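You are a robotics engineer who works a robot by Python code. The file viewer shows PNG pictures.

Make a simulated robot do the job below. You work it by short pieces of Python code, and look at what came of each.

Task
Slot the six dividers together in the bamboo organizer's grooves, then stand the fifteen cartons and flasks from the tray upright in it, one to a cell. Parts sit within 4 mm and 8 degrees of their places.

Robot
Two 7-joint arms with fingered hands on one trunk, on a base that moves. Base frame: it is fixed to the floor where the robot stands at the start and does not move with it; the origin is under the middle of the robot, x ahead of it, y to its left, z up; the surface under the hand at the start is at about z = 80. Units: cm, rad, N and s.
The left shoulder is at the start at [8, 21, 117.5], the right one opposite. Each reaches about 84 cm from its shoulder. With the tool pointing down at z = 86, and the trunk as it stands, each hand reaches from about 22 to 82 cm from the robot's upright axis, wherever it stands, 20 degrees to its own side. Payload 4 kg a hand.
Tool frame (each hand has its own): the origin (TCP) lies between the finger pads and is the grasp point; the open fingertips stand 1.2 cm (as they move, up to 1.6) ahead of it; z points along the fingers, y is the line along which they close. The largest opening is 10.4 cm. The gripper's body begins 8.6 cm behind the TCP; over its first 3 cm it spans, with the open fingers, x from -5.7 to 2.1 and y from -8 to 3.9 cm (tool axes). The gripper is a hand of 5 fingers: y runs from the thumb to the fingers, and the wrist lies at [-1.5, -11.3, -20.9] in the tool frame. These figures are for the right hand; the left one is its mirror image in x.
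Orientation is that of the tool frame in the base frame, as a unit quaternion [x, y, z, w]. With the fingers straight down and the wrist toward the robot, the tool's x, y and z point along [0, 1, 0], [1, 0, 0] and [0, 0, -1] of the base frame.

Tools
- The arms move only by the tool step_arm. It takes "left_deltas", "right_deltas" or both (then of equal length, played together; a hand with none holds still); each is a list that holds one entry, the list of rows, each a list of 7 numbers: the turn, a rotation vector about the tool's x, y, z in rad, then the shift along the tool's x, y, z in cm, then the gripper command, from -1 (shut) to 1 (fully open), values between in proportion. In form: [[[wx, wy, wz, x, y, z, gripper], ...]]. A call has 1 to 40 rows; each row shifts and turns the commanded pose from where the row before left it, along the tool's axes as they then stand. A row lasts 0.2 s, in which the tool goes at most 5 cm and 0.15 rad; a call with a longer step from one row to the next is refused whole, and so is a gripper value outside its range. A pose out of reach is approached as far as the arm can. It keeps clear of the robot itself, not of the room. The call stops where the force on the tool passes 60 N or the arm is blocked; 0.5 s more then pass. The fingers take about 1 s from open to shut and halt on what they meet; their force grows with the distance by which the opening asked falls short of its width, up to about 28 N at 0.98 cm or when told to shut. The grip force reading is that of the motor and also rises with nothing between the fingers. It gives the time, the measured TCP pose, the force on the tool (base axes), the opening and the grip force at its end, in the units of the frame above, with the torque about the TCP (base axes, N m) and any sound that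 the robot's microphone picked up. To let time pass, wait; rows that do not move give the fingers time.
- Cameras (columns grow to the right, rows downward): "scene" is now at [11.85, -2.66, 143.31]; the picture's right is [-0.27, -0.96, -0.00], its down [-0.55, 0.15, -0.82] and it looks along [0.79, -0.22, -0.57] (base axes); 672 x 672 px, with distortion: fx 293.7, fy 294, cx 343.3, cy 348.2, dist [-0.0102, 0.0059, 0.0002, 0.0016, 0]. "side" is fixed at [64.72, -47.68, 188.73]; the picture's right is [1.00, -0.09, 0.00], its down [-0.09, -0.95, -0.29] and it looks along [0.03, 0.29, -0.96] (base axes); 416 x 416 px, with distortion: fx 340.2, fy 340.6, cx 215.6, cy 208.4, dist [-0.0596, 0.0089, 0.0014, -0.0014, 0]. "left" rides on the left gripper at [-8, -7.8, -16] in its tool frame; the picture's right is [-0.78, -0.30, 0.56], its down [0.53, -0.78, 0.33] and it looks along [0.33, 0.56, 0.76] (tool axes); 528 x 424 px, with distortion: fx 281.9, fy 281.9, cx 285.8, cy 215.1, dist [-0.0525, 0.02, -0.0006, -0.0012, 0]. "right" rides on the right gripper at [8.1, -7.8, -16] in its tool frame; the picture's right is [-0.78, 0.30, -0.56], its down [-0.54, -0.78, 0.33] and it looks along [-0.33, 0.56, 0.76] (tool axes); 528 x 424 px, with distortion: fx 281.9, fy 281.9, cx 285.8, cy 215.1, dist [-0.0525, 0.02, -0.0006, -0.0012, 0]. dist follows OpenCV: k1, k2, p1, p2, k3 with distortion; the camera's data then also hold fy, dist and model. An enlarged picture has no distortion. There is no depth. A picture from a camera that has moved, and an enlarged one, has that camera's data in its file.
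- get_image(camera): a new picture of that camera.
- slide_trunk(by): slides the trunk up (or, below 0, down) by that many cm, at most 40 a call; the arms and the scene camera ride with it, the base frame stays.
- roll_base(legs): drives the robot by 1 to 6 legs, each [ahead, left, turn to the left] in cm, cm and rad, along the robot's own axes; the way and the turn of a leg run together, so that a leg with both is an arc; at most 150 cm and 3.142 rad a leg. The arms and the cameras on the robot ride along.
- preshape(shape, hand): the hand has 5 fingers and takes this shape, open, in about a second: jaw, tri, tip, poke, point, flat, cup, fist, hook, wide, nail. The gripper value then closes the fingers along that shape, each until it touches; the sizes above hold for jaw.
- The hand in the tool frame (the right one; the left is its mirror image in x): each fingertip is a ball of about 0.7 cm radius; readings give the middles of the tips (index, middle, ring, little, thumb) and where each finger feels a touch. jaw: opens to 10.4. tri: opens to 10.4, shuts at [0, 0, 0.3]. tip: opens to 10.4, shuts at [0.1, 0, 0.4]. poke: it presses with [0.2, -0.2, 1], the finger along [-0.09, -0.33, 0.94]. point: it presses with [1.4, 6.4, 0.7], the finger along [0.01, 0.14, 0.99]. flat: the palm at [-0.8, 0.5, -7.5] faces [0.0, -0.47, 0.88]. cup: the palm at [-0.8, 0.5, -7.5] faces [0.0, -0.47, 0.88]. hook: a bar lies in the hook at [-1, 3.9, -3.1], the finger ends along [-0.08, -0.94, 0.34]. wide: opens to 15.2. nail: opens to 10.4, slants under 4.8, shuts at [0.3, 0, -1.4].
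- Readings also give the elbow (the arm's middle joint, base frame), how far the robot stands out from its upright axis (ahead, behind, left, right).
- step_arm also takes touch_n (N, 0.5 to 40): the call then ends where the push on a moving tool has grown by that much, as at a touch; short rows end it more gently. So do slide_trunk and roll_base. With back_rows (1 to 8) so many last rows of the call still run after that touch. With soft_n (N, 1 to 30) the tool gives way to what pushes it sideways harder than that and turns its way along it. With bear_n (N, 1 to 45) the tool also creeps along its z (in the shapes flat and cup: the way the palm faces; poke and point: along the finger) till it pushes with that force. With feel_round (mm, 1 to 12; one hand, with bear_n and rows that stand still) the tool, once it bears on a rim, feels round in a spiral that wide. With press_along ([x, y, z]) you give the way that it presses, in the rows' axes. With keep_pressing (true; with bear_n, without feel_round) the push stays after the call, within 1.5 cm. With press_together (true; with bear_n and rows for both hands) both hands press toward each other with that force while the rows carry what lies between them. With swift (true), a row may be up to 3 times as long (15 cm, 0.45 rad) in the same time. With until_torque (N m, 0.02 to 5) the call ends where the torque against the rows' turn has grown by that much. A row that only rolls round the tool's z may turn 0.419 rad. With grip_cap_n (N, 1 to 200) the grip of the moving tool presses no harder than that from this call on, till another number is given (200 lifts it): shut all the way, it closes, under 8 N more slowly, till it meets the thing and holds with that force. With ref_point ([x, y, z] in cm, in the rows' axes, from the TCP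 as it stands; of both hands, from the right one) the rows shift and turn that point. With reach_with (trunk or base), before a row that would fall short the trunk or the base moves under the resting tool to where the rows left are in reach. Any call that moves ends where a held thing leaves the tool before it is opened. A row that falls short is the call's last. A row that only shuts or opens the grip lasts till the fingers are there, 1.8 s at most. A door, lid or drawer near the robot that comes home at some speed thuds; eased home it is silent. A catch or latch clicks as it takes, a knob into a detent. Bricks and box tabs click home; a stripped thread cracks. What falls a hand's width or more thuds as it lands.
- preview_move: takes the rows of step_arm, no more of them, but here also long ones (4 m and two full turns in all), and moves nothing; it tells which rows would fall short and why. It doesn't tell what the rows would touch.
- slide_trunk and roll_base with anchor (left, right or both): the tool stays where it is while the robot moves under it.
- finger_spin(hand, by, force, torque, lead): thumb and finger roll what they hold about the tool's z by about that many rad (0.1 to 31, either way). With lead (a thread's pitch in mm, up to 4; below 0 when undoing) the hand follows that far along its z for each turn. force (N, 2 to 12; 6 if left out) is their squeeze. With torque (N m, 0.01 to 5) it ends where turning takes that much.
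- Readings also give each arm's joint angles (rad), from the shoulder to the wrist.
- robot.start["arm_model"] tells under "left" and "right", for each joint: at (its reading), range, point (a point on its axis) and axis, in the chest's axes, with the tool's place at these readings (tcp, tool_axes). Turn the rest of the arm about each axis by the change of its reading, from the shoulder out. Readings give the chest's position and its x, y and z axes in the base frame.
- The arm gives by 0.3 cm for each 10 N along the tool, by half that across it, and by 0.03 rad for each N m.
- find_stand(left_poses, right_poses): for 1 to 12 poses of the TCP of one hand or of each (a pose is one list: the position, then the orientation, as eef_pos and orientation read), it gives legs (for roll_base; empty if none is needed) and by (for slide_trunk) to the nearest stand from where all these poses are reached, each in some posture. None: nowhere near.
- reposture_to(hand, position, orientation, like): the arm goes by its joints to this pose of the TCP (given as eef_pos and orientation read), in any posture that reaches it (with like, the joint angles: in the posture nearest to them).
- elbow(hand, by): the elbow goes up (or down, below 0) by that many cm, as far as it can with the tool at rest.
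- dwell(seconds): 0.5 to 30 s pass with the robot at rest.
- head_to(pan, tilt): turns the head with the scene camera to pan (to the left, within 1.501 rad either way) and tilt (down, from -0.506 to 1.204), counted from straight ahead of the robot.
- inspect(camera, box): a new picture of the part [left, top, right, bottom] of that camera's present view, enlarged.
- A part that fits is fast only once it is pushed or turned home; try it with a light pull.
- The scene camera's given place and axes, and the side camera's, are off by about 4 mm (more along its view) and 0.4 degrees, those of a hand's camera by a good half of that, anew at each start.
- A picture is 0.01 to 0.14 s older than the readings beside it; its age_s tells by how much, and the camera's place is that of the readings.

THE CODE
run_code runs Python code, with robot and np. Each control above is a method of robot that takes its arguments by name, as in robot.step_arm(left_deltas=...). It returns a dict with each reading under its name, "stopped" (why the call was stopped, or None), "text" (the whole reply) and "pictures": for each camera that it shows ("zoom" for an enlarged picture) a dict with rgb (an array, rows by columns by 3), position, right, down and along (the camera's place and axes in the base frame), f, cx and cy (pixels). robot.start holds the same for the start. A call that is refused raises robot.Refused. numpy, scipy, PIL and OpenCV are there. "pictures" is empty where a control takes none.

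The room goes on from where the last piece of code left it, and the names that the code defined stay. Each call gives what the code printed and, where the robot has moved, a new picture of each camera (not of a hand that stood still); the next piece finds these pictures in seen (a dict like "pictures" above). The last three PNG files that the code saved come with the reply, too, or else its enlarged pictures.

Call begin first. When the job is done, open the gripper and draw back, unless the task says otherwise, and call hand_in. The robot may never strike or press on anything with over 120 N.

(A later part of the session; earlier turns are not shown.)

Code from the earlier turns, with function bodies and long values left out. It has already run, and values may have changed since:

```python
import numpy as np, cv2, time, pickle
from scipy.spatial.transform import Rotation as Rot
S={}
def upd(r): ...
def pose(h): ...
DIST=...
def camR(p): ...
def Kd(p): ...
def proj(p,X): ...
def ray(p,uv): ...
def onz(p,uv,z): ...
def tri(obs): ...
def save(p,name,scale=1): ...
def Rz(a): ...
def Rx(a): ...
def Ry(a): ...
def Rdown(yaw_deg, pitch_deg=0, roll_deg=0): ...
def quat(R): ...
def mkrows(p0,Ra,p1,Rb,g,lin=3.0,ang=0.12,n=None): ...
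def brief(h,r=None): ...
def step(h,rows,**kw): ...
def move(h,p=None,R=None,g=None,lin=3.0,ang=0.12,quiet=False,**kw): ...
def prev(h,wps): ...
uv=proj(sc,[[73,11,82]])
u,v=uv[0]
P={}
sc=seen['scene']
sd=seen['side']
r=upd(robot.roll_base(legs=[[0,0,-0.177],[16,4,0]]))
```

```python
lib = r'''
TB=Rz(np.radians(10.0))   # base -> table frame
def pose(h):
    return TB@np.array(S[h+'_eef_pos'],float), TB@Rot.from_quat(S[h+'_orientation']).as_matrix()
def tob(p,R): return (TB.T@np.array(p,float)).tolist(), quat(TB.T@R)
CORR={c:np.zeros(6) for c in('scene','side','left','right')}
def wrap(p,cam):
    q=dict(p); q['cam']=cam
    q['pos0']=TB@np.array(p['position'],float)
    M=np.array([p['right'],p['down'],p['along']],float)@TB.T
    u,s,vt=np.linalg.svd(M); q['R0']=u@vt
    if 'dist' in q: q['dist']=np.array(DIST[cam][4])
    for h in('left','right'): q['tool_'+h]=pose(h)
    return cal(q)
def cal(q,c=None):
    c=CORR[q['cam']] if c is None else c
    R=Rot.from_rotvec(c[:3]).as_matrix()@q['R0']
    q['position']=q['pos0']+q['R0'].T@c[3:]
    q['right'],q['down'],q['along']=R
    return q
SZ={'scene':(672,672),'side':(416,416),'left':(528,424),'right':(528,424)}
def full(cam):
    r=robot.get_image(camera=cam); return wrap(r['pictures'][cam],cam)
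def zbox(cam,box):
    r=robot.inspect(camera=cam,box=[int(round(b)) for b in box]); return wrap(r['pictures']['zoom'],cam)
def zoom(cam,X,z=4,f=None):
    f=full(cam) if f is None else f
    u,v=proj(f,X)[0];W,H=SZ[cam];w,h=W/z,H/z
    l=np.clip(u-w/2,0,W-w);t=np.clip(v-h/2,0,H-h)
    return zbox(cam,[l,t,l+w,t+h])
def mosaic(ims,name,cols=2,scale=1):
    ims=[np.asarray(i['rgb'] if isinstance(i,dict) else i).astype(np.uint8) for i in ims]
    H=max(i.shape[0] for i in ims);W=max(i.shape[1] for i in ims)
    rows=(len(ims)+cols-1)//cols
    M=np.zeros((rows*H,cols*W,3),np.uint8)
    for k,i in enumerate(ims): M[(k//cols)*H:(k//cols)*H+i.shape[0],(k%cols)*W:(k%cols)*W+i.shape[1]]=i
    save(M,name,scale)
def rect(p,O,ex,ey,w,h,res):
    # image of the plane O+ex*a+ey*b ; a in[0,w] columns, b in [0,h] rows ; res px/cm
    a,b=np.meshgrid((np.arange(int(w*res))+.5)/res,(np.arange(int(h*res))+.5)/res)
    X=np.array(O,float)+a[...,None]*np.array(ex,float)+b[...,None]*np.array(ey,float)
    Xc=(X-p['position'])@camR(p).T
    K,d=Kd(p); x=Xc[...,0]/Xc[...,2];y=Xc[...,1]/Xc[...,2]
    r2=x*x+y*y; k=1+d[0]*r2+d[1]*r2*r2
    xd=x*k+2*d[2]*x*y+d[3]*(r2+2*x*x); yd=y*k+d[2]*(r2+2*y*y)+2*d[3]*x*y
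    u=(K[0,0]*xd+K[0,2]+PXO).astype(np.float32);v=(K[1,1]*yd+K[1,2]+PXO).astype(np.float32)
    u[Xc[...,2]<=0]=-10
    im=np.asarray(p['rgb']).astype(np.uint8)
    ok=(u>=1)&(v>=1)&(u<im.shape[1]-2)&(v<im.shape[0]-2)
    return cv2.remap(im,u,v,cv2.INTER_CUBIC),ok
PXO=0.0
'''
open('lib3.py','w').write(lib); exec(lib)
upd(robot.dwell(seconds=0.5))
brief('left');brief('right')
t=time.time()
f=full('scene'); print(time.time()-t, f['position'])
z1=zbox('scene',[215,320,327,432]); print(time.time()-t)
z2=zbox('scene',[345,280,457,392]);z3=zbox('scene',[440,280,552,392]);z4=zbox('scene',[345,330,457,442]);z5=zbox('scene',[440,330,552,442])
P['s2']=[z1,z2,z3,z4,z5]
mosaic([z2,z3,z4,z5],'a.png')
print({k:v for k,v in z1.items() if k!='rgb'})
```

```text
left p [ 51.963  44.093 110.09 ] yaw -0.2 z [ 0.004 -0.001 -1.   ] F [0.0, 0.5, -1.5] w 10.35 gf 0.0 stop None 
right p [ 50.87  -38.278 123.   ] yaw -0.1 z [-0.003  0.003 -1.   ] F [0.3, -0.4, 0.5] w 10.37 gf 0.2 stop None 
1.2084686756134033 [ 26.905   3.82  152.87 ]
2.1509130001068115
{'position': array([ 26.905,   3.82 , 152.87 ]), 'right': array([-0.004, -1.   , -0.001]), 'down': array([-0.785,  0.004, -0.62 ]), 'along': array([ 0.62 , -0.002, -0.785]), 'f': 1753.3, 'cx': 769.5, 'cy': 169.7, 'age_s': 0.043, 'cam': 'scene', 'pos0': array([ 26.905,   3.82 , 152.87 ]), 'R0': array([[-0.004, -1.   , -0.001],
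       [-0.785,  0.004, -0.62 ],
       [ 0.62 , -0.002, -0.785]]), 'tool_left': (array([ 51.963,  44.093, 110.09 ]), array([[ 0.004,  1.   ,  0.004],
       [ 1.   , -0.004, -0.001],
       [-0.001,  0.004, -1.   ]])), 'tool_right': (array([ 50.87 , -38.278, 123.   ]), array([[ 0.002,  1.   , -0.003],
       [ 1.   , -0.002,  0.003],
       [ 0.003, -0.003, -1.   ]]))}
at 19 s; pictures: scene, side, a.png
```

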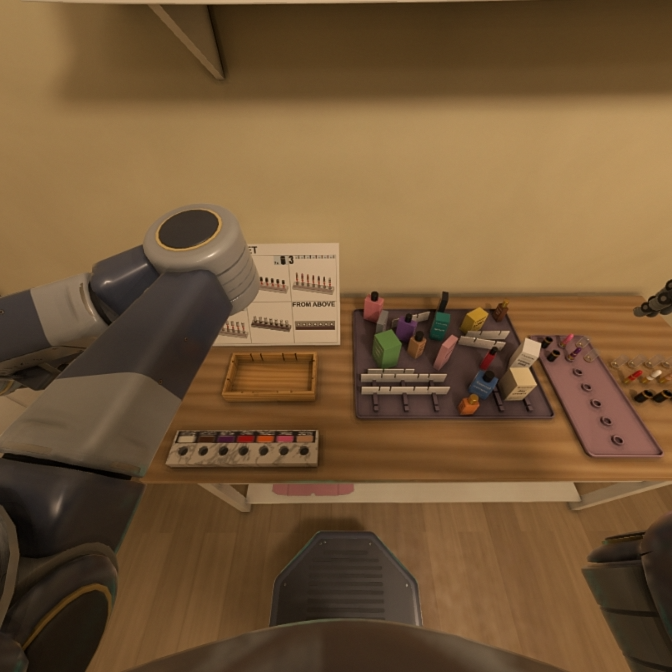

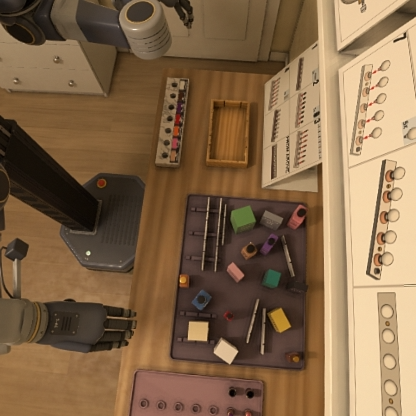

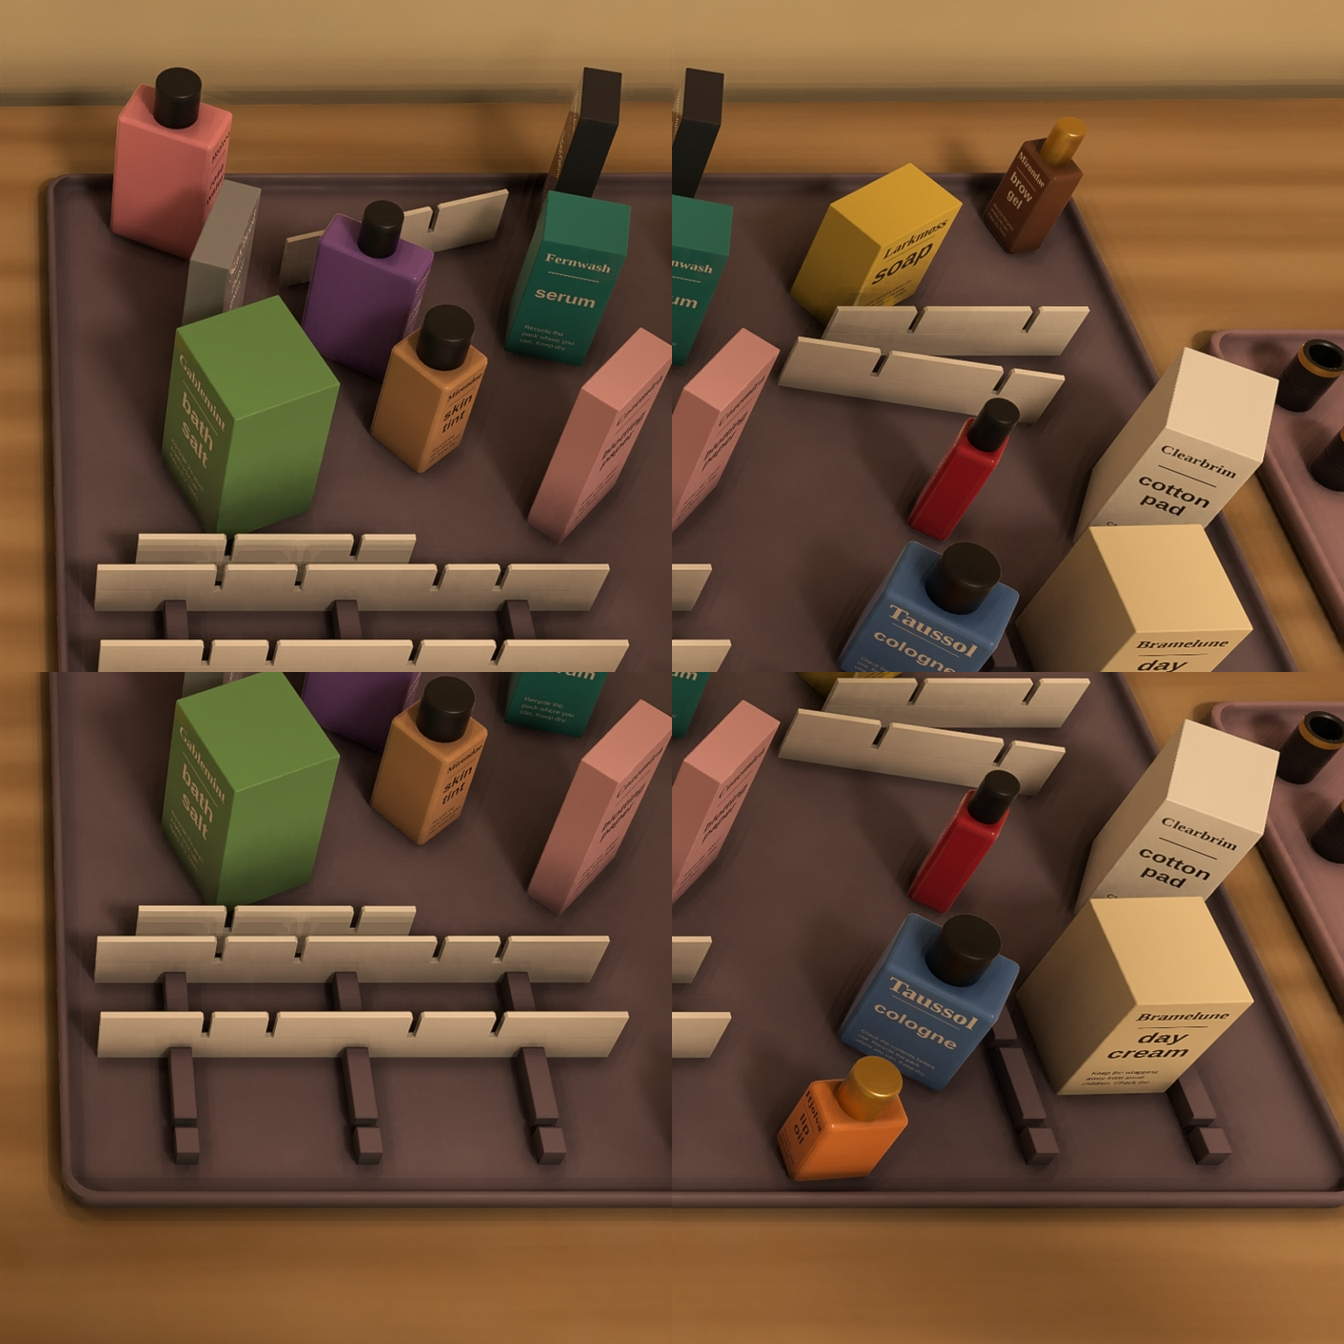

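```python
lib = r'''
AM=robot.start['arm_model']
def chest():
    return TB@np.array(S['chest position'],float), TB@np.array(S['chest axes'],float).T
def fk_c(h,q):
    m=AM[h]; R=np.eye(3); t=np.zeros(3); pts=[];axs=[]
    for i in range(7):
        a=np.array(m['axis'][i]);a=a/np.linalg.norm(a);p=np.array(m['point'][i])
        pts.append(R@p+t);axs.append(R@a)
        Ri=Rot.from_rotvec(a*(q[i]-m['at'][i])).as_matrix()
        t=R@(p-Ri@p)+t; R=R@Ri
    return R@np.array(m['tcp'])+t, R@np.array(m['tool_axes']).T, np.array(pts), np.array(axs)
def fk(h,q,ch=None):
    c,C=chest() if ch is None else ch
    p,R,pts,axs=fk_c(h,q)
    return c+C@p, C@R, pts@C.T+c
def ik(h,p,R,q0,ch=None,iters=80,margin=0.03):
    c,C=chest() if ch is None else ch
    pc=C.T@(np.array(p,float)-c);Rc=C.T@R
    rg=np.array(AM[h]['range']);lo=rg[:,0]+margin;hi=rg[:,1]-margin
    q=np.clip(np.array(q0,float),lo,hi)
    for it in range(iters):
        pp,RR,pts,axs=fk_c(h,q)
        e=np.r_[(pc-pp)/30,Rot.from_matrix(Rc@RR.T).as_rotvec()]
        if np.linalg.norm(e)<1e-3: return q,True
        J=np.vstack([np.cross(axs,pp-pts).T/30,axs.T])
        w=np.ones(7)
        for _ in range(3):
            Jw=J*w; dq=w*(Jw.T@np.linalg.solve(Jw@Jw.T+1e-3*np.eye(6),e))
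            bad=((q<=lo+1e-6)&(dq<0))|((q>=hi-1e-6)&(dq>0))
            if not bad.any(): break
            w[bad]=0
        dq*=min(1,0.4/np.abs(dq).max()) if np.abs(dq).max()>0 else 1
        q=np.clip(q+dq,lo,hi)
    return q,False
def iks(h,p,R,ch=None,n=12,seed=0):
    rs=np.random.RandomState(seed);rg=np.array(AM[h]['range']);out=[]
    for i in range(n):
        q,ok=ik(h,p,R,rs.uniform(rg[:,0]*0.8,rg[:,1]*0.8),ch,iters=60)
        if ok: out.append(q)
    return out
def marg(h,q):
    rg=np.array(AM[h]['range']); return np.minimum(q-rg[:,0],rg[:,1]-q).min()
def Q(h): return np.array(S[h+'_joint angles'])
'''
open('lib4.py','w').write(lib); exec(lib)
for h in('left','right'):
    p,R,pts=fk(h,Q(h)); print(h,p,pose(h)[0]); print(pts); print('elbow',TB@np.array(S[h+'_elbow']))
print(chest())
f=P['s2'][0]
print(onz(wrap(seen['scene'],'scene'),[[230,353],[317,353],[317,391],[222,392]],85.3))
print(onz(wrap(seen['scene'],'scene'),[[361,386],[449,386],[361,373],[446,373]],85.3))
for h,p in(('right',[66,-10,85]),('right',[71,23,86]),('left',[71,23,86])):
    print(h,p,[(y,len(iks(h,p,Rdown(y),n=6))) for y in range(-180,180,30)])
```

```text
left [ 51.783  44.222 110.072] [ 51.963  44.093 110.09 ]
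[[ 24.077  25.033 136.471]
 [ 24.072  25.025 129.471]
 [ 32.904  23.738 130.652]
 [ 53.211  18.752 133.421]
 [ 47.845  26.901 132.488]
 [ 40.358  45.815 130.942]
 [ 44.589  45.783 125.371]]
elbow [ 52.944  18.718 133.32 ]
right [ 50.67  -38.029 123.106] [ 50.87  -38.278 123.   ]
[[ 23.976 -16.967 136.518]
 [ 23.973 -16.972 129.518]
 [ 24.914 -25.363 126.402]
 [ 26.035 -44.453 117.502]
 [ 29.893 -41.575 126.042]
 [ 39.305 -39.51  144.023]
 [ 43.525 -39.521 138.435]]
elbow [ 26.038 -44.413 117.67 ]
(array([ 16.232,   3.827, 129.49 ]), array([[ 1.   ,  0.002,  0.002],
       [-0.002,  1.   , -0.001],
       [-0.002,  0.001,  1.   ]]))
[[78.657 36.586 85.3  ]
 [78.545 11.289 85.3  ]
 [65.977 10.644 85.3  ]
 [65.756 35.664 85.3  ]]
[[ 67.453  -0.993  85.3  ]
 [ 67.351 -24.394  85.3  ]
 [ 71.582  -1.164  85.3  ]
 [ 71.48  -24.506  85.3  ]]
right [66, -10, 85] [(-180, 4), (-150, 4), (-120, 6), (-90, 5), (-60, 5), (-30, 6), (0, 4), (30, 4), (60, 4), (90, 4), (120, 4), (150, 4)]
right [71, 23, 86] [(-180, 0), (-150, 0), (-120, 0), (-90, 0), (-60, 0), (-30, 0), (0, 4), (30, 4), (60, 6), (90, 0), (120, 0), (150, 0)]
left [71, 23, 86] [(-180, 0), (-150, 0), (-120, 4), (-90, 4), (-60, 4), (-30, 5), (0, 4), (30, 5), (60, 4), (90, 5), (120, 6), (150, 0)]
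at 19 s; pictures: none, as the robot has not moved
```

```python
def show(h,p,R,n=16,ch=None):
    for q in sorted(iks(h,p,R,n=n,ch=ch),key=lambda q:-marg(h,q)):
        _,_,pts=fk(h,q,ch); print(h,q,'m %.2f'%marg(h,q),'elb',pts[3].round(0),'wr',pts[5].round(0))
print(Q('left'),Q('right'))
show('left',[50,45,102],Rdown(-20))
print()
show('right',[62,0,100],Rdown(20))
print()
show('right',[71,23,87],Rdown(60))
```

```text
[-0.143  1.702  1.581  2.098 -1.073 -1.737 -1.923] [ 1.457  1.216 -0.525  1.93   1.344 -2.011  0.113]
left [-1.243 -0.702  1.989  1.945  1.18  -1.609 -0.61 ] m 0.40 elb [ 16.  42. 106.] wr [ 40.  50. 123.]
left [-1.386 -0.558  2.218  1.945 -2.083  1.757  2.458] m 0.25 elb [ 20.  39. 103.] wr [ 40.  50. 123.]
left [ 1.668  0.507 -0.802  1.945  1.004 -1.816 -0.719] m 0.19 elb [ 21.  38. 103.] wr [ 40.  50. 123.]
left [-1.137 -0.97   1.726  1.945  1.364 -1.342 -0.528] m 0.18 elb [ 12.  47. 112.] wr [ 40.  50. 123.]
left [ 1.688  0.517 -0.828  1.945  1.016 -1.804 -0.711] m 0.18 elb [ 21.  38. 103.] wr [ 40.  50. 123.]
left [ 0.024  1.4    1.717  1.944 -0.874 -1.936 -2.261] m 0.07 elb [ 54.  24. 125.] wr [ 40.  50. 123.]
left [ 1.324  0.405 -0.368  1.945  0.844 -1.961 -0.834] m 0.05 elb [ 26.  35. 101.] wr [ 40.  50. 123.]
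left [ 1.304  0.402 -0.344  1.945 -2.305  1.967  2.301] m 0.04 elb [ 26.  35. 101.] wr [ 40.  50. 123.]
left [ 1.298  0.402 -0.336  1.945  0.834 -1.969 -0.842] m 0.04 elb [ 26.  35. 101.] wr [ 40.  50. 123.]
left [ 1.281  0.399 -0.316  1.945  0.827 -1.974 -0.847] m 0.03 elb [ 26.  35. 101.] wr [ 40.  50. 123.]
left [ 1.835  0.625 -1.044  1.944 -2.023  1.687  2.495] m 0.03 elb [ 18.  41. 105.] wr [ 40.  50. 123.]
left [-1.12  -1.12   1.614  1.945  1.46  -1.192 -0.503] m 0.03 elb [ 11.  48. 116.] wr [ 40.  50. 123.]

right [-1.309  0.66   1.195  1.909 -0.392 -1.494 -0.465] m 0.51 elb [ 27.   1. 105.] wr [ 52.  -5. 121.]
right [-1.129  0.49   0.905  1.909 -0.261 -1.557 -0.28 ] m 0.45 elb [ 28.  -5. 102.] wr [ 52.  -5. 121.]
right [-0.24   0.345 -0.189  1.909  0.012 -1.604  0.092] m 0.40 elb [ 32. -15. 101.] wr [ 52.  -5. 121.]
right [-0.286  0.342 -0.134  1.909 -0.    -1.604  0.076] m 0.40 elb [ 32. -15. 101.] wr [ 52.  -5. 121.]
right [ 1.74  -0.931 -1.682  1.909 -0.556 -1.366 -0.716] m 0.13 elb [ 26.   7. 111.] wr [ 52.  -5. 121.]
right [ 0.207  2.045 -2.404  1.909  0.798 -0.588  1.903] m 0.12 elb [ 49. -24. 145.] wr [ 52.  -5. 121.]
right [-0.988  2.06   2.427  1.909 -0.755 -0.52  -1.883] m 0.10 elb [ 37.   5. 145.] wr [ 52.  -5. 121.]
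right [-1.269  0.607  1.122  1.908  2.787  1.514  2.73 ] m 0.08 elb [ 27.  -1. 104.] wr [ 52.  -5. 121.]
right [-1.263  0.6    1.111  1.908  2.793  1.517  2.738] m 0.07 elb [ 27.  -1. 104.] wr [ 52.  -5. 121.]
right [-1.243  0.579  1.078  1.908  2.808  1.525  2.76 ] m 0.05 elb [ 27.  -2. 104.] wr [ 52.  -5. 121.]
right [ 1.824 -0.675 -1.928  1.909 -0.402 -1.487 -0.48 ] m 0.04 elb [ 27.   1. 106.] wr [ 52.  -5. 121.]
right [ 1.73  -1.112 -1.548  1.909 -0.645 -1.263 -0.871] m 0.04 elb [ 26.  10. 116.] wr [ 52.  -5. 121.]
right [ 1.73  -1.114 -1.546  1.909 -0.646 -1.262 -0.872] m 0.04 elb [ 26.  10. 116.] wr [ 52.  -5. 121.]
right [ 0.476  0.615 -1.133  1.908 -2.832  1.536 -2.642] m 0.03 elb [ 38. -26. 105.] wr [ 52.  -5. 121.]

right [-0.806  0.929  0.664  0.603 -0.079 -0.929 -0.78 ] m 0.57 elb [ 39.   0. 110.] wr [ 67.  12. 108.]
right [-0.386  0.944 -0.747  0.603  0.81  -0.806 -0.365] m 0.57 elb [ 46.  -9. 111.] wr [ 67.  12. 108.]
right [-0.904  1.036  1.157  0.602 -0.416 -0.895 -0.945] m 0.57 elb [ 38.   4. 114.] wr [ 67.  12. 108.]
right [-0.46   0.903 -0.47   0.601  0.627 -0.853 -0.439] m 0.57 elb [ 45.  -8. 110.] wr [ 67.  12. 108.]
right [-0.929  1.108  1.412  0.603  2.538  0.859  2.11 ] m 0.32 elb [ 38.   6. 116.] wr [ 67.  12. 108.]
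right [-0.916  1.063  1.254  0.602  2.655  0.882  2.164] m 0.21 elb [ 38.   5. 114.] wr [ 67.  12. 108.]
right [-0.408  1.409 -2.481  0.601 -0.462  0.345  2.628] m 0.08 elb [ 52.  -6. 126.] wr [ 67.  12. 108.]
right [-0.797  1.415  2.509  0.602 -1.56  -0.564 -1.269] m 0.06 elb [ 44.   5. 126.] wr [ 67.  12. 108.]
right [-0.883  1.002  1.022  0.601  2.821  0.908  2.242] m 0.04 elb [ 38.   3. 112.] wr [ 67.  12. 108.]
at 19 s; pictures: none, as the robot has not moved
```

```python
lib = r'''
def repost(h,p,R,like=None):
    pb,qb=tob(p,R)
    kw={} if like is None else {'like':[float(x) for x in like]}
    r=upd(robot.reposture_to(hand=h,position=pb,orientation=qb,**kw)); brief(h,r); print('   q',Q(h),'elbow',TB@np.array(S[h+'_elbow']))
    return r
def jpath(h,q1,n=8):
    q0=Q(h)
    for s in np.linspace(0,1,n+1):
        p,R,pts=fk(h,q0+(q1-q0)*s); print('%.2f'%s,p.round(0),'z',R[:,2].round(1),'elb',pts[3].round(0),'wr',pts[5].round(0))
'''
open('lib5.py','w').write(lib); exec(lib)
q,ok=ik('left',[52,52,106],Rdown(40),[0.7,0.4,0,1.9,0,-1.7,0]);print(q,ok)
jpath('left',q)
```

```text
[ 0.799  0.458  0.063  2.047  0.074 -1.864 -0.12 ] True
0.00 [ 52.  44. 110.] z [ 0. -0. -1.] elb [ 53.  19. 133.] wr [ 40.  46. 131.]
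0.12 [ 50.  51. 113.] z [ 0.   0.1 -1. ] elb [ 54.  22. 128.] wr [ 38.  47. 133.]
0.25 [ 48.  57. 116.] z [ 0.   0.2 -1. ] elb [ 54.  26. 123.] wr [ 37.  48. 135.]
0.38 [ 47.  60. 119.] z [ 0.   0.3 -0.9] elb [ 52.  29. 119.] wr [ 37.  48. 137.]
0.50 [ 47.  61. 120.] z [ 0.   0.4 -0.9] elb [ 49.  32. 114.] wr [ 37.  48. 137.]
0.62 [ 49.  61. 120.] z [ 0.   0.4 -0.9] elb [ 45.  34. 110.] wr [ 39.  47. 136.]
0.75 [ 50.  60. 117.] z [ 0.   0.3 -0.9] elb [ 41.  35. 107.] wr [ 40.  47. 134.]
0.88 [ 51.  57. 112.] z [ 0.   0.2 -1. ] elb [ 37.  34. 104.] wr [ 41.  47. 131.]
1.00 [ 52.  52. 106.] z [ 0. -0. -1.] elb [ 32.  33. 102.] wr [ 42.  46. 127.]
at 19 s; pictures: none, as the robot has not moved
```

```python
r=repost('left',[52,52,106],Rdown(40),q)
q,ok=ik('right',[62,-2,103],Rdown(20),[-0.24,0.345,-0.189,1.909,0.012,-1.604,0.092]);print(q,ok)
jpath('right',q)
r=repost('right',[62,-2,103],Rdown(20),q)
r=upd(robot.preshape(shape='tri',hand='right')); print(r['text'])
```

```text
left p [ 51.992  51.988 106.03 ] yaw 39.8 z [-0.007  0.005 -1.   ] F [-1.3, -0.4, 0.1] w 10.35 gf 0.1 stop None 
   q [-0.049  0.85   1.168  2.046 -0.471 -1.737 -0.761] elbow [ 45.706  22.163 108.81 ]
[-0.202  0.407 -0.159  1.963  0.053 -1.718  0.044] True
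0.00 [ 51. -38. 123.] z [ 0. -0. -1.] elb [ 26. -44. 118.] wr [ 39. -40. 144.]
0.12 [ 56. -35. 122.] z [ 0.1  0.  -1. ] elb [ 31. -42. 115.] wr [ 43. -38. 142.]
0.25 [ 60. -31. 121.] z [ 0.1  0.1 -1. ] elb [ 35. -39. 112.] wr [ 47. -35. 140.]
0.38 [ 64. -26. 119.] z [ 0.1  0.1 -1. ] elb [ 38. -34. 110.] wr [ 50. -31. 137.]
0.50 [ 66. -21. 116.] z [ 0.1  0.1 -1. ] elb [ 40. -30. 108.] wr [ 52. -27. 135.]
0.62 [ 67. -15. 113.] z [ 0.1  0.2 -1. ] elb [ 40. -25. 106.] wr [ 54. -22. 132.]
0.75 [ 66. -10. 110.] z [ 0.1  0.1 -1. ] elb [ 39. -21. 104.] wr [ 54. -17. 130.]
0.88 [ 65.  -6. 107.] z [ 0.   0.1 -1. ] elb [ 37. -18. 102.] wr [ 54. -12. 127.]
1.00 [ 62.  -2. 103.] z [-0.  0. -1.] elb [ 34. -15. 101.] wr [ 52.  -7. 124.]
right p [ 61.928  -1.997 103.01 ] yaw 19.8 z [ 0.  0. -1.] F [-0.1, -0.7, 0.2] w 10.37 gf 0.0 stop None 
   q [-0.19   0.403 -0.176  1.972  0.056 -1.719  0.054] elbow [ 33.483 -15.745 101.32 ]
time_s: 26.8
left_eef_pos: [60.31, 42.3, 105.84]
left_orientation: [0.501, 0.865, 0.0, -0.003]
left_contact_force: [0.4, 0.8, 0.5]
left_torque: [-0.01, 0.01, 0.0]
left_gripper_width: 10.35
left_grip_force: 0.1
left_shape: jaw
left_fingertips: [[-0.65, 5.84, 0.35], [1.14, 5.89, 0.35], [2.91, 5.99, 0.0], [4.28, 5.67, -1.91], [0.05, -5.9, 0.18]]
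left_joint angles: [-0.051, 0.85, 1.171, 2.046, -0.468, -1.733, -0.763]
left_elbow: [49.06, 13.82, 109.31]
right_eef_pos: [60.63, -12.73, 103.01]
right_orientation: [0.645, 0.764, 0.0, 0.0]
right_contact_force: [-0.5, 0.0, 0.4]
right_torque: [-0.02, 0.01, 0.0]
right_gripper_width: 10.2
right_grip_force: 0.1
right_shape: tri
right_fingertips: [[0.79, 5.77, 0.26], [-1.0, 5.85, 0.44], [-2.45, -0.68, -5.26], [-3.66, -0.9, -5.61], [-0.01, -5.95, 0.23]]
right_joint angles: [-0.19, 0.403, -0.176, 1.972, 0.054, -1.721, 0.054]
right_elbow: [30.24, -21.32, 101.32]
trunk travel left (down, up): [-67.0, 17.0]
robot x, y, heading: [16.38, 1.22, -0.178]
stands out: [53.8, 27.0, 56.3, 28.5]
chest position: [16.81, 1.19, 129.68]
chest axes: [[0.9844, -0.176, -0.0022], [0.176, 0.9844, -0.0006], [0.0023, 0.0002, 1.0]]
head pan, tilt: [-0.002, 0.901]
at 27 s; pictures: scene, right, left, side
```

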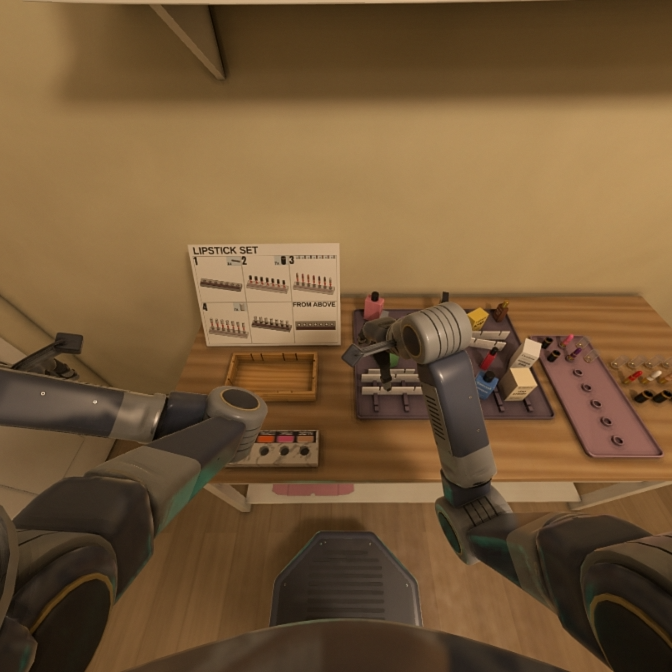

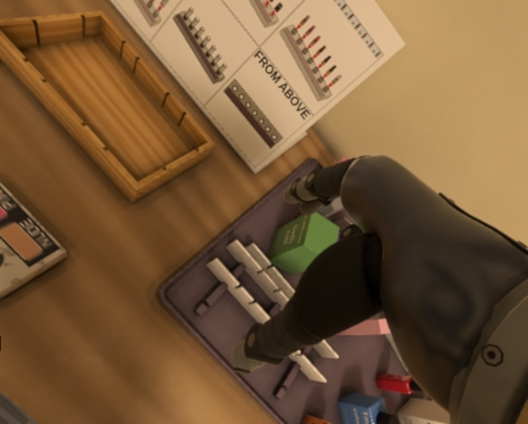

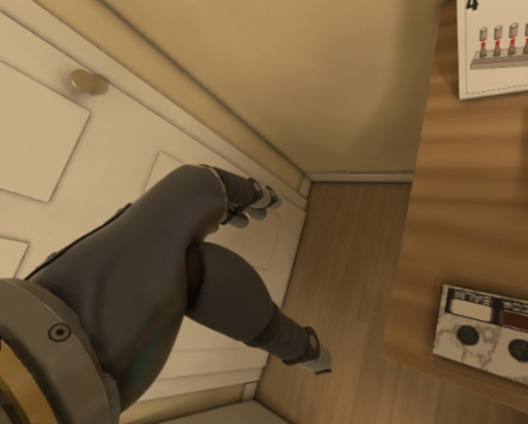

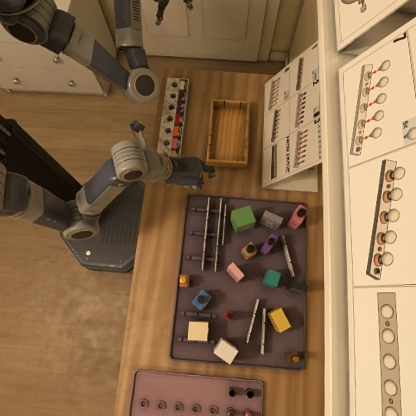

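```python
r=upd(robot.elbow(hand='left',by=-8)); print(Q('left'),TB@np.array(S['left_elbow']),r['stopped'])
sc=wrap(robot.get_image(camera='scene')['pictures']['scene'],'scene'); sd=full('side')
C=[]
for a,b in(([188,244],[319,41]),([339,243],[319,170]),([340,345],[262,188]),([207,346],[264,82])):
    X,e=tri([(sc,a),(sd,b)]);print(X,e);C.append(X)
zc=zbox('scene',[180,220,350,390])
zs=zbox('side',[240,30,340,200])
mosaic([zc,zs],'a.png')
```

```text
[ 0.422  0.513  0.515  2.046 -0.096 -1.864 -0.325] [ 36.159  29.314 102.73 ] None
[ 96.508  44.089 108.501] [1.1 1.1]
[ 96.605   3.193 108.029] [2.064 2.064]
[84.23   4.762 81.84 ] [0.064 0.064]
[83.031 45.609 83.243] [0.215 0.215]
at 28 s; pictures: scene, side, a.png
```

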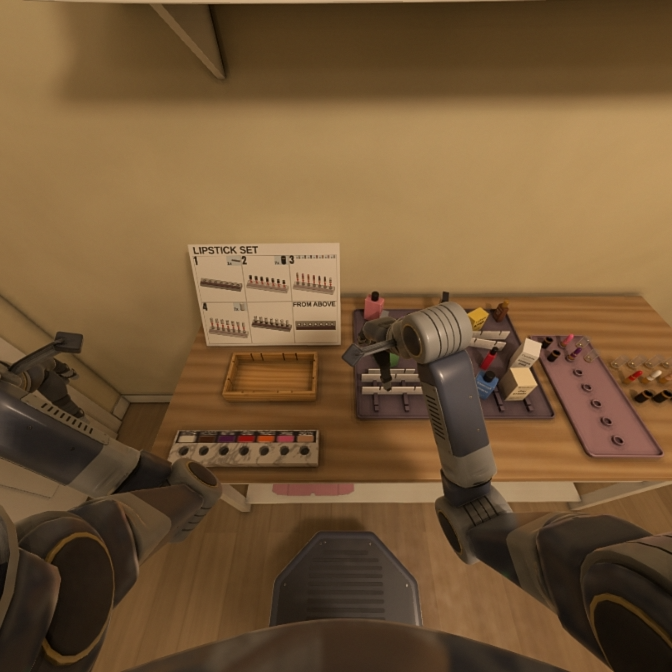

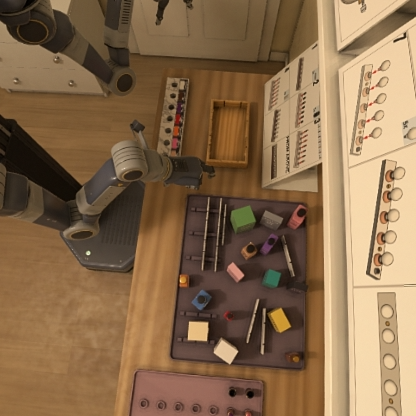

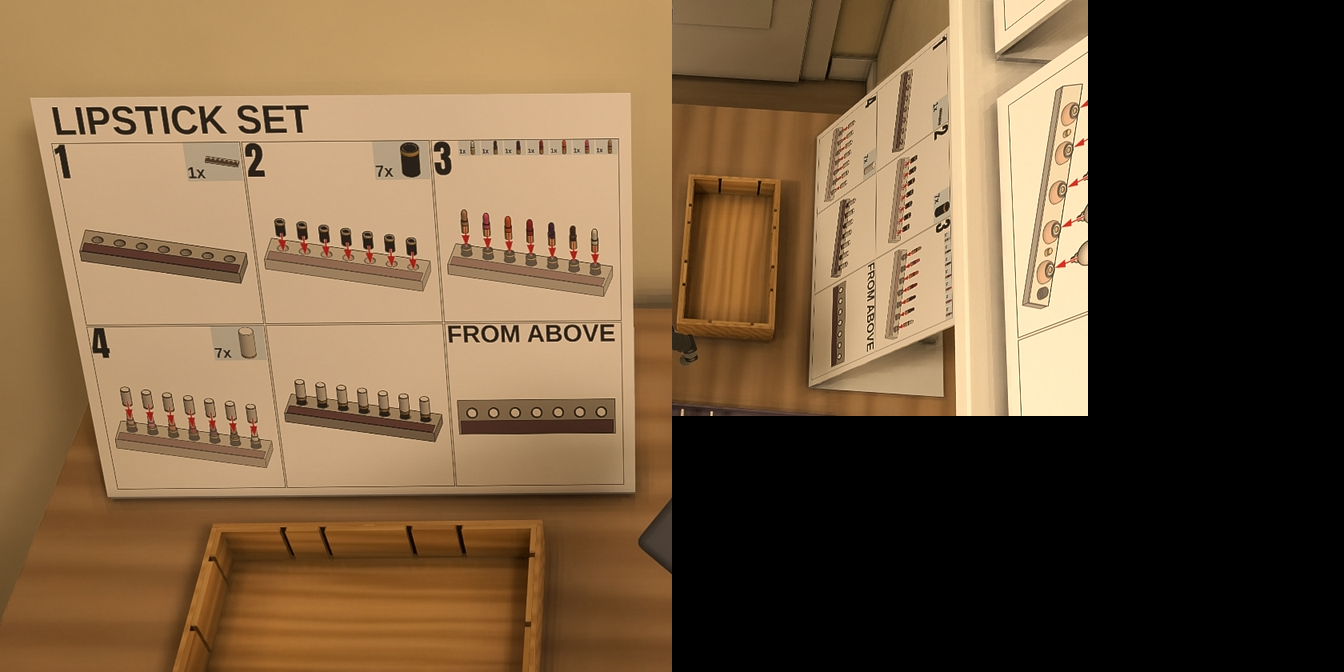

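```python
CAL=[]
def vis(f,X,m=30):
    X=np.array(X,float)
    if (X-f['position'])@f['along']<3: return False
    u,v=proj(f,X)[0];W,H=SZ[f['cam']]
    return m<u<W-m and m<v<H-m
def survey(cam,targets,z=2.2):
    f=full(cam); vid=len(CAL); ims=[]
    for X in targets:
        if vis(f,X): ims.append(zoom(cam,X,z,f))
    CAL.append(dict(cam=cam,full=f,ims=ims)); return f
TG=[[88,14,90],[88,34,90],[72,23,84],[55,20,84],[55,38,84]]
survey('scene',TG,5); survey('side',TG,5)
fs=[survey('right',TG)]
for p,R in [([62,8,100],Rdown(0)),([64,15,99],Rdown(30)),([60,10,104],Rdown(60)),([66,20,101],Rdown(75,0,0)),([62,12,108],Rdown(35,-25)),([60,8,102],Rdown(20,0,20)),([62,8,104],Rdown(15,0,-20)),([58,5,102],Rdown(-25))]:
    r=move('right',p,R)
    if r['stopped']: break
    upd(robot.dwell(seconds=0.5))
    fs.append(survey('right',TG))
mosaic(fs,'a.png',cols=3,scale=0.8)
```

```text
right p [ 61.92    7.953 100.04 ] yaw 0.2 z [-0.005 -0.003 -1.   ] F [0.1, -0.6, 0.5] w 10.2 gf 0.1 stop None 
   err [-0.08  -0.047  0.04 ] ang 0.41
right p [64.113 15.265 99.14 ] yaw 30.1 z [ 0.002  0.008 -1.   ] F [-0.3, -0.1, 0.6] w 10.2 gf 0.2 stop None 
   err [0.113 0.265 0.14 ] ang 0.48
right p [ 59.732   9.822 104.19 ] yaw 59.9 z [ 0.002  0.002 -1.   ] F [0.2, -0.2, -0.1] w 10.2 gf 0.1 stop None 
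   err [-0.268 -0.178  0.19 ] ang 0.21
right p [ 65.921  20.042 100.96 ] yaw 74.7 z [-0.    -0.004 -1.   ] F [-0.2, 0.4, -1.2] w 10.2 gf 0.1 stop None 
   err [-0.079  0.042 -0.04 ] ang 0.37
right p [ 62.053  11.977 107.98 ] yaw 35.2 z [ 0.345  0.249 -0.905] F [0.3, 0.0, 0.2] w 10.2 gf 0.1 stop None 
   err [ 0.053 -0.023 -0.02 ] ang 0.43
right p [ 60.088   7.803 102.   ] yaw 20.0 z [-0.121  0.322 -0.939] F [0.0, -0.6, 1.1] w 10.2 gf 0.1 stop None 
   err [ 0.088 -0.197  0.   ] ang 0.24
right p [ 62.121   8.019 103.99 ] yaw 14.7 z [ 0.089 -0.333 -0.939] F [-0.5, -0.1, 0.2] w 10.2 gf 0.1 stop None 
   err [ 0.121  0.019 -0.01 ] ang 0.33
right p [ 57.937   5.027 101.98 ] yaw -25.1 z [ 0.002  0.001 -1.   ] F [-0.1, -0.5, 0.2] w 10.2 gf 0.1 stop None 
   err [-0.063  0.027 -0.02 ] ang 0.14
at 45 s; pictures: scene, right, side, a.png
```

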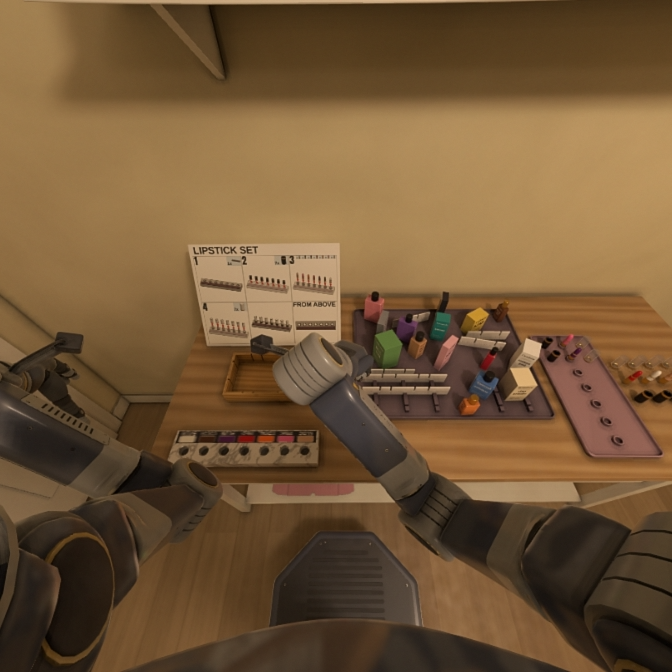

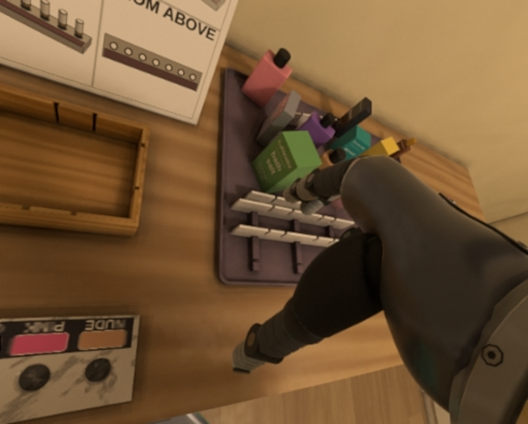

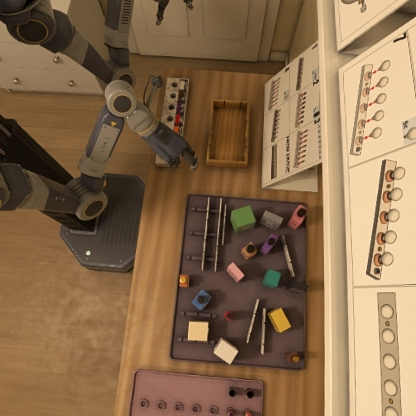

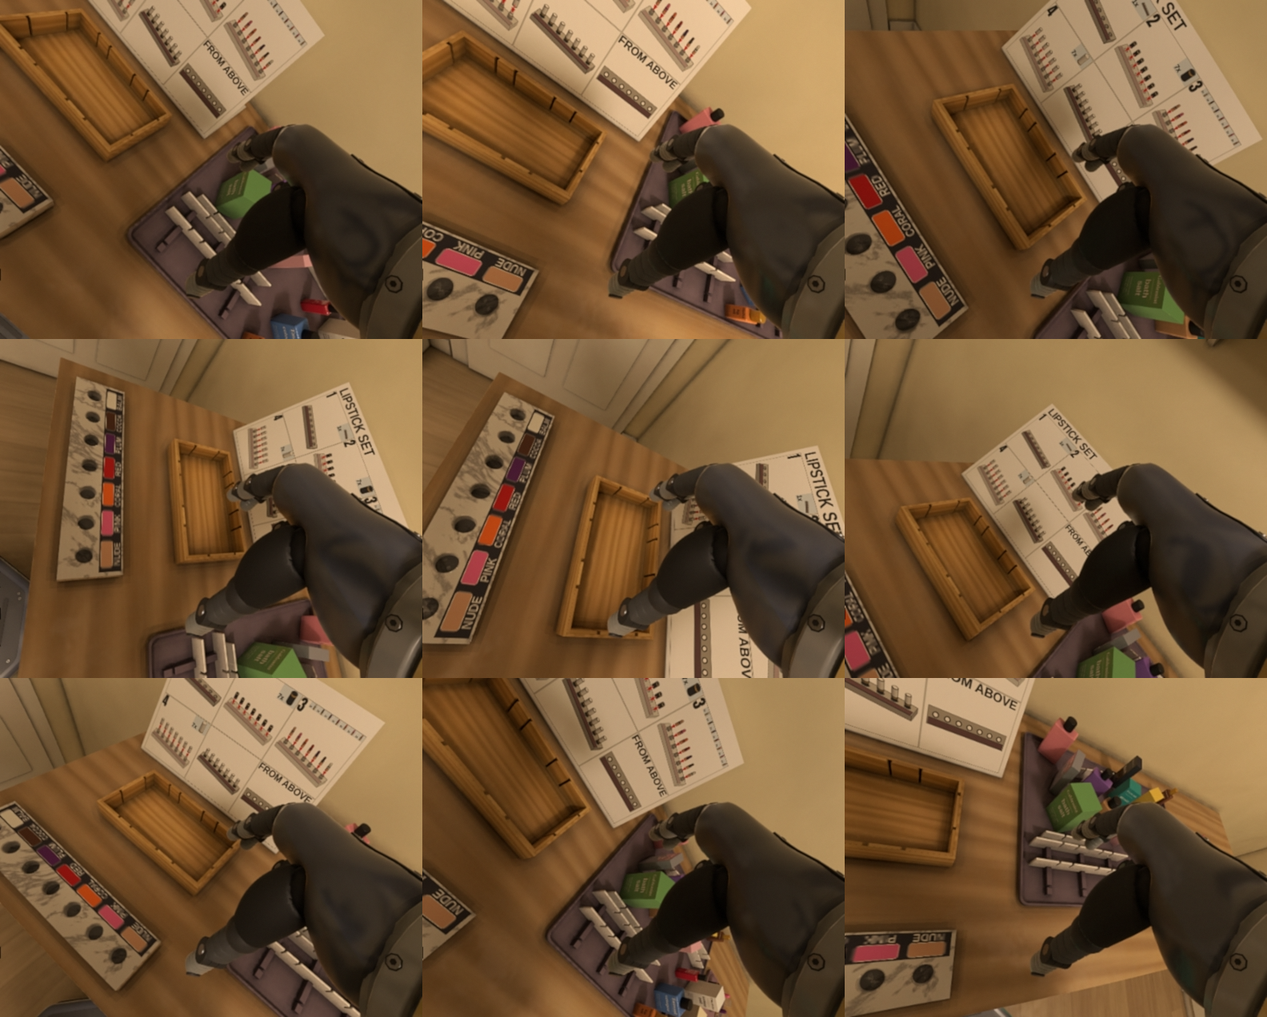

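```python
r=move('right',[58,-30,104],Rdown(0))
r=upd(robot.preshape(shape='tri',hand='left'))
fs=[]
for p,R in [([60,46,103],Rdown(10)),([62,38,100],Rdown(0)),([64,33,99],Rdown(-30)),([60,38,104],Rdown(-60)),([66,28,101],Rdown(-75,0,0)),([62,34,108],Rdown(-35,-25)),([60,38,102],Rdown(-20,0,-20)),([62,38,104],Rdown(-15,0,20)),([58,40,102],Rdown(25))]:
    r=move('left',p,R)
    if r['stopped']: break
    upd(robot.dwell(seconds=0.5))
    fs.append(survey('left',TG))
mosaic(fs,'a.png',cols=3,scale=0.8)
pickle.dump(CAL,open('cal.pkl','wb'))
```

```text
right p [ 57.986 -29.915 103.69 ] yaw -0.1 z [-0.002  0.001 -1.   ] F [-0.7, -0.4, 0.2] w 10.2 gf 0.0 stop None 
   err [-0.014  0.085 -0.31 ] ang 0.18
left p [ 59.961  45.899 103.08 ] yaw 10.2 z [ 0.004 -0.005 -1.   ] F [0.0, 0.7, 0.8] w 10.22 gf 0.1 stop None 
   err [-0.039 -0.101  0.08 ] ang 0.40
left p [ 62.172  37.963 100.03 ] yaw 0.3 z [ 0.002  0.006 -1.   ] F [-0.8, -0.2, 0.1] w 10.22 gf 0.0 stop None 
   err [ 0.172 -0.037  0.03 ] ang 0.50
left p [64.104 32.708 99.04 ] yaw -30.2 z [ 0.006 -0.001 -1.   ] F [0.0, 0.3, 0.0] w 10.22 gf 0.1 stop None 
   err [ 0.104 -0.292  0.04 ] ang 0.38
left p [ 60.035  38.165 103.96 ] yaw -60.1 z [ 0.001 -0.002 -1.   ] F [0.0, 0.6, 0.0] w 10.22 gf 0.1 stop None 
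   err [ 0.035  0.165 -0.04 ] ang 0.14
left p [ 66.012  27.876 100.76 ] yaw -75.1 z [-0.003  0.003 -1.   ] F [0.3, -0.6, 0.0] w 10.22 gf 0.1 stop None 
   err [ 0.012 -0.124 -0.24 ] ang 0.27
left p [ 61.988  34.112 108.05 ] yaw -34.9 z [ 0.35  -0.247 -0.904] F [0.5, -0.6, -0.2] w 10.22 gf 0.1 stop None 
   err [-0.012  0.112  0.05 ] ang 0.37
left p [ 59.837  38.079 102.11 ] yaw -19.8 z [-0.121 -0.321 -0.939] F [-0.5, 0.1, 0.0] w 10.22 gf 0.0 stop None 
   err [-0.163  0.079  0.11 ] ang 0.35
left p [ 62.186  37.945 103.94 ] yaw -15.0 z [ 0.095  0.325 -0.941] F [0.5, 0.1, 0.3] w 10.22 gf 0.0 stop None 
   err [ 0.186 -0.055 -0.06 ] ang 0.51
left p [ 57.988  40.099 102.13 ] yaw 25.3 z [-0.005  0.007 -1.   ] F [0.6, -0.5, -0.7] w 10.22 gf 0.0 stop None 
   err [-0.012  0.099  0.13 ] ang 0.58
at 68 s; pictures: scene, right, left, side, a.png
```

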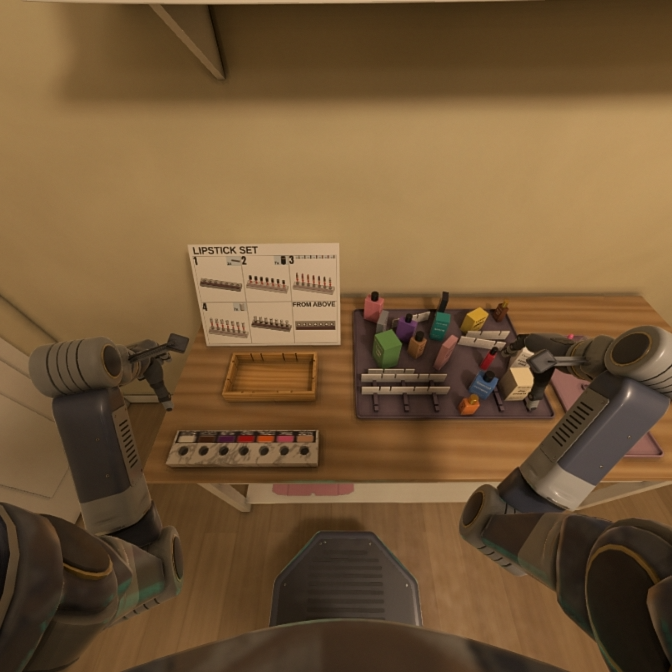

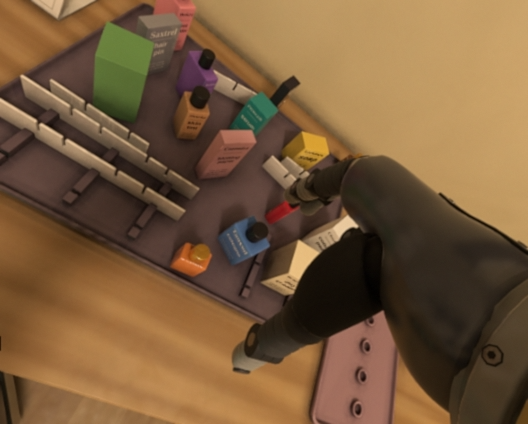

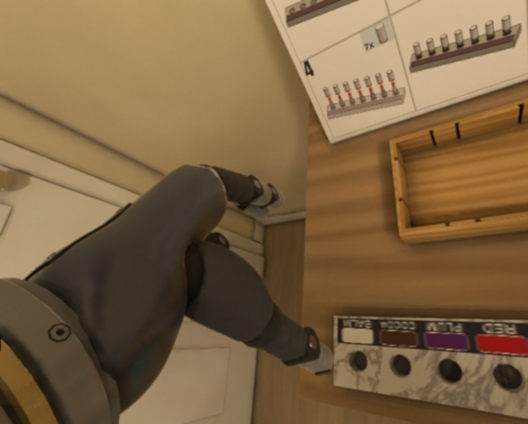

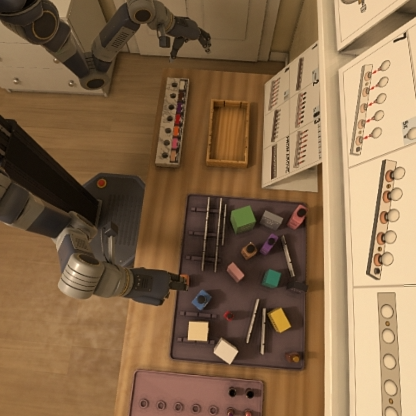

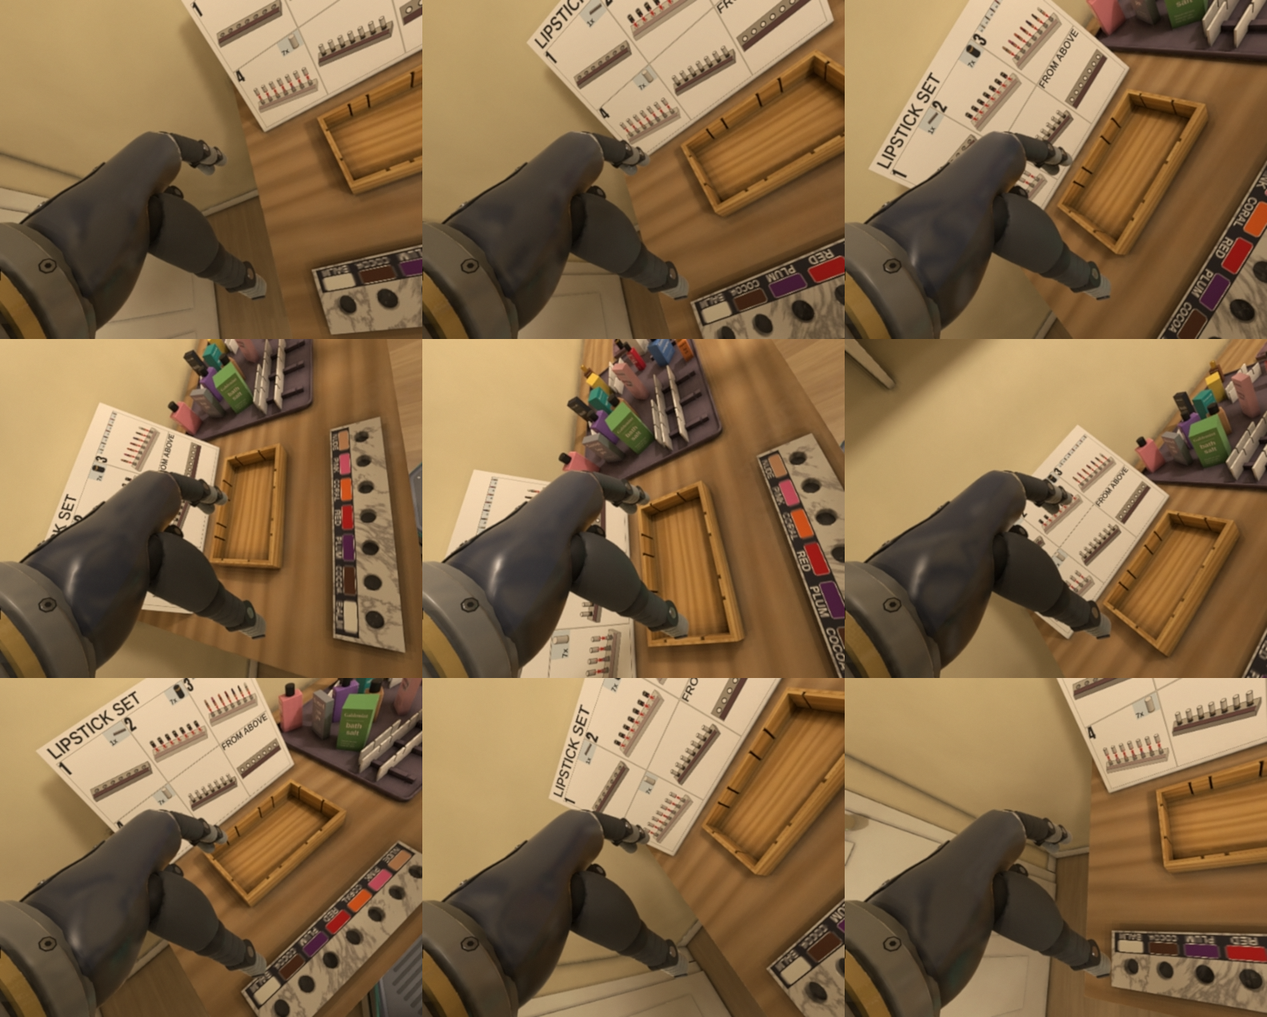

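```python
survey('scene',TG,5); survey('side',TG,5)
sc=CAL[-2]['full'];sd=CAL[-1]['full']
for a,b in(([319,430],[181,167]),([175,431],[189,79]),([319,461],[156,165]),([166,462],[168,78])):
    print(tri([(sc,a),(sd,b)]))
ey=np.array([-12.6,0,-26.4]);ey/=np.linalg.norm(ey)
PL={'card':dict(O=np.array([83.9,46.5,81.8])-ey*29,ex=np.array([0.01,-1,0]),ey=ey,w=43,h=29.5),
    'hold':dict(O=np.array([59.5,48,84.2]),ex=np.array([0,-1.,0]),ey=np.array([-1.,0,0]),w=40,h=12)}
RES=16
def rview(v,pl,res=RES):
    acc=None
    for im in v['ims']:
        a,ok=rect(im,res=res,**pl)
        if acc is None: acc=np.zeros_like(a);src=-np.ones(ok.shape,int)
        new=ok&(src<0); acc[new]=a[new]; src[new]=[i is im for i in v['ims']].index(True)
    return acc,src
ims=[]
for k in (len(CAL)-2,len(CAL)-1,3,14):
    a,_=rview(CAL[k],PL['card']);b,_=rview(CAL[k],PL['hold'])
    ims.append(np.vstack([a,np.pad(b,((0,0),(0,a.shape[1]-b.shape[1]),(0,0)))]))
mosaic(ims,'a.png')
```

```text
(array([56.438,  9.862, 82.328]), array([0.092, 0.092]))
(array([55.522, 44.901, 83.734]), array([0.398, 0.398]))
(array([48.267,  9.305, 83.913]), array([0.187, 0.187]))
(array([47.902, 44.063, 84.451]), array([0.303, 0.303]))
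at 68 s; pictures: a.png
```

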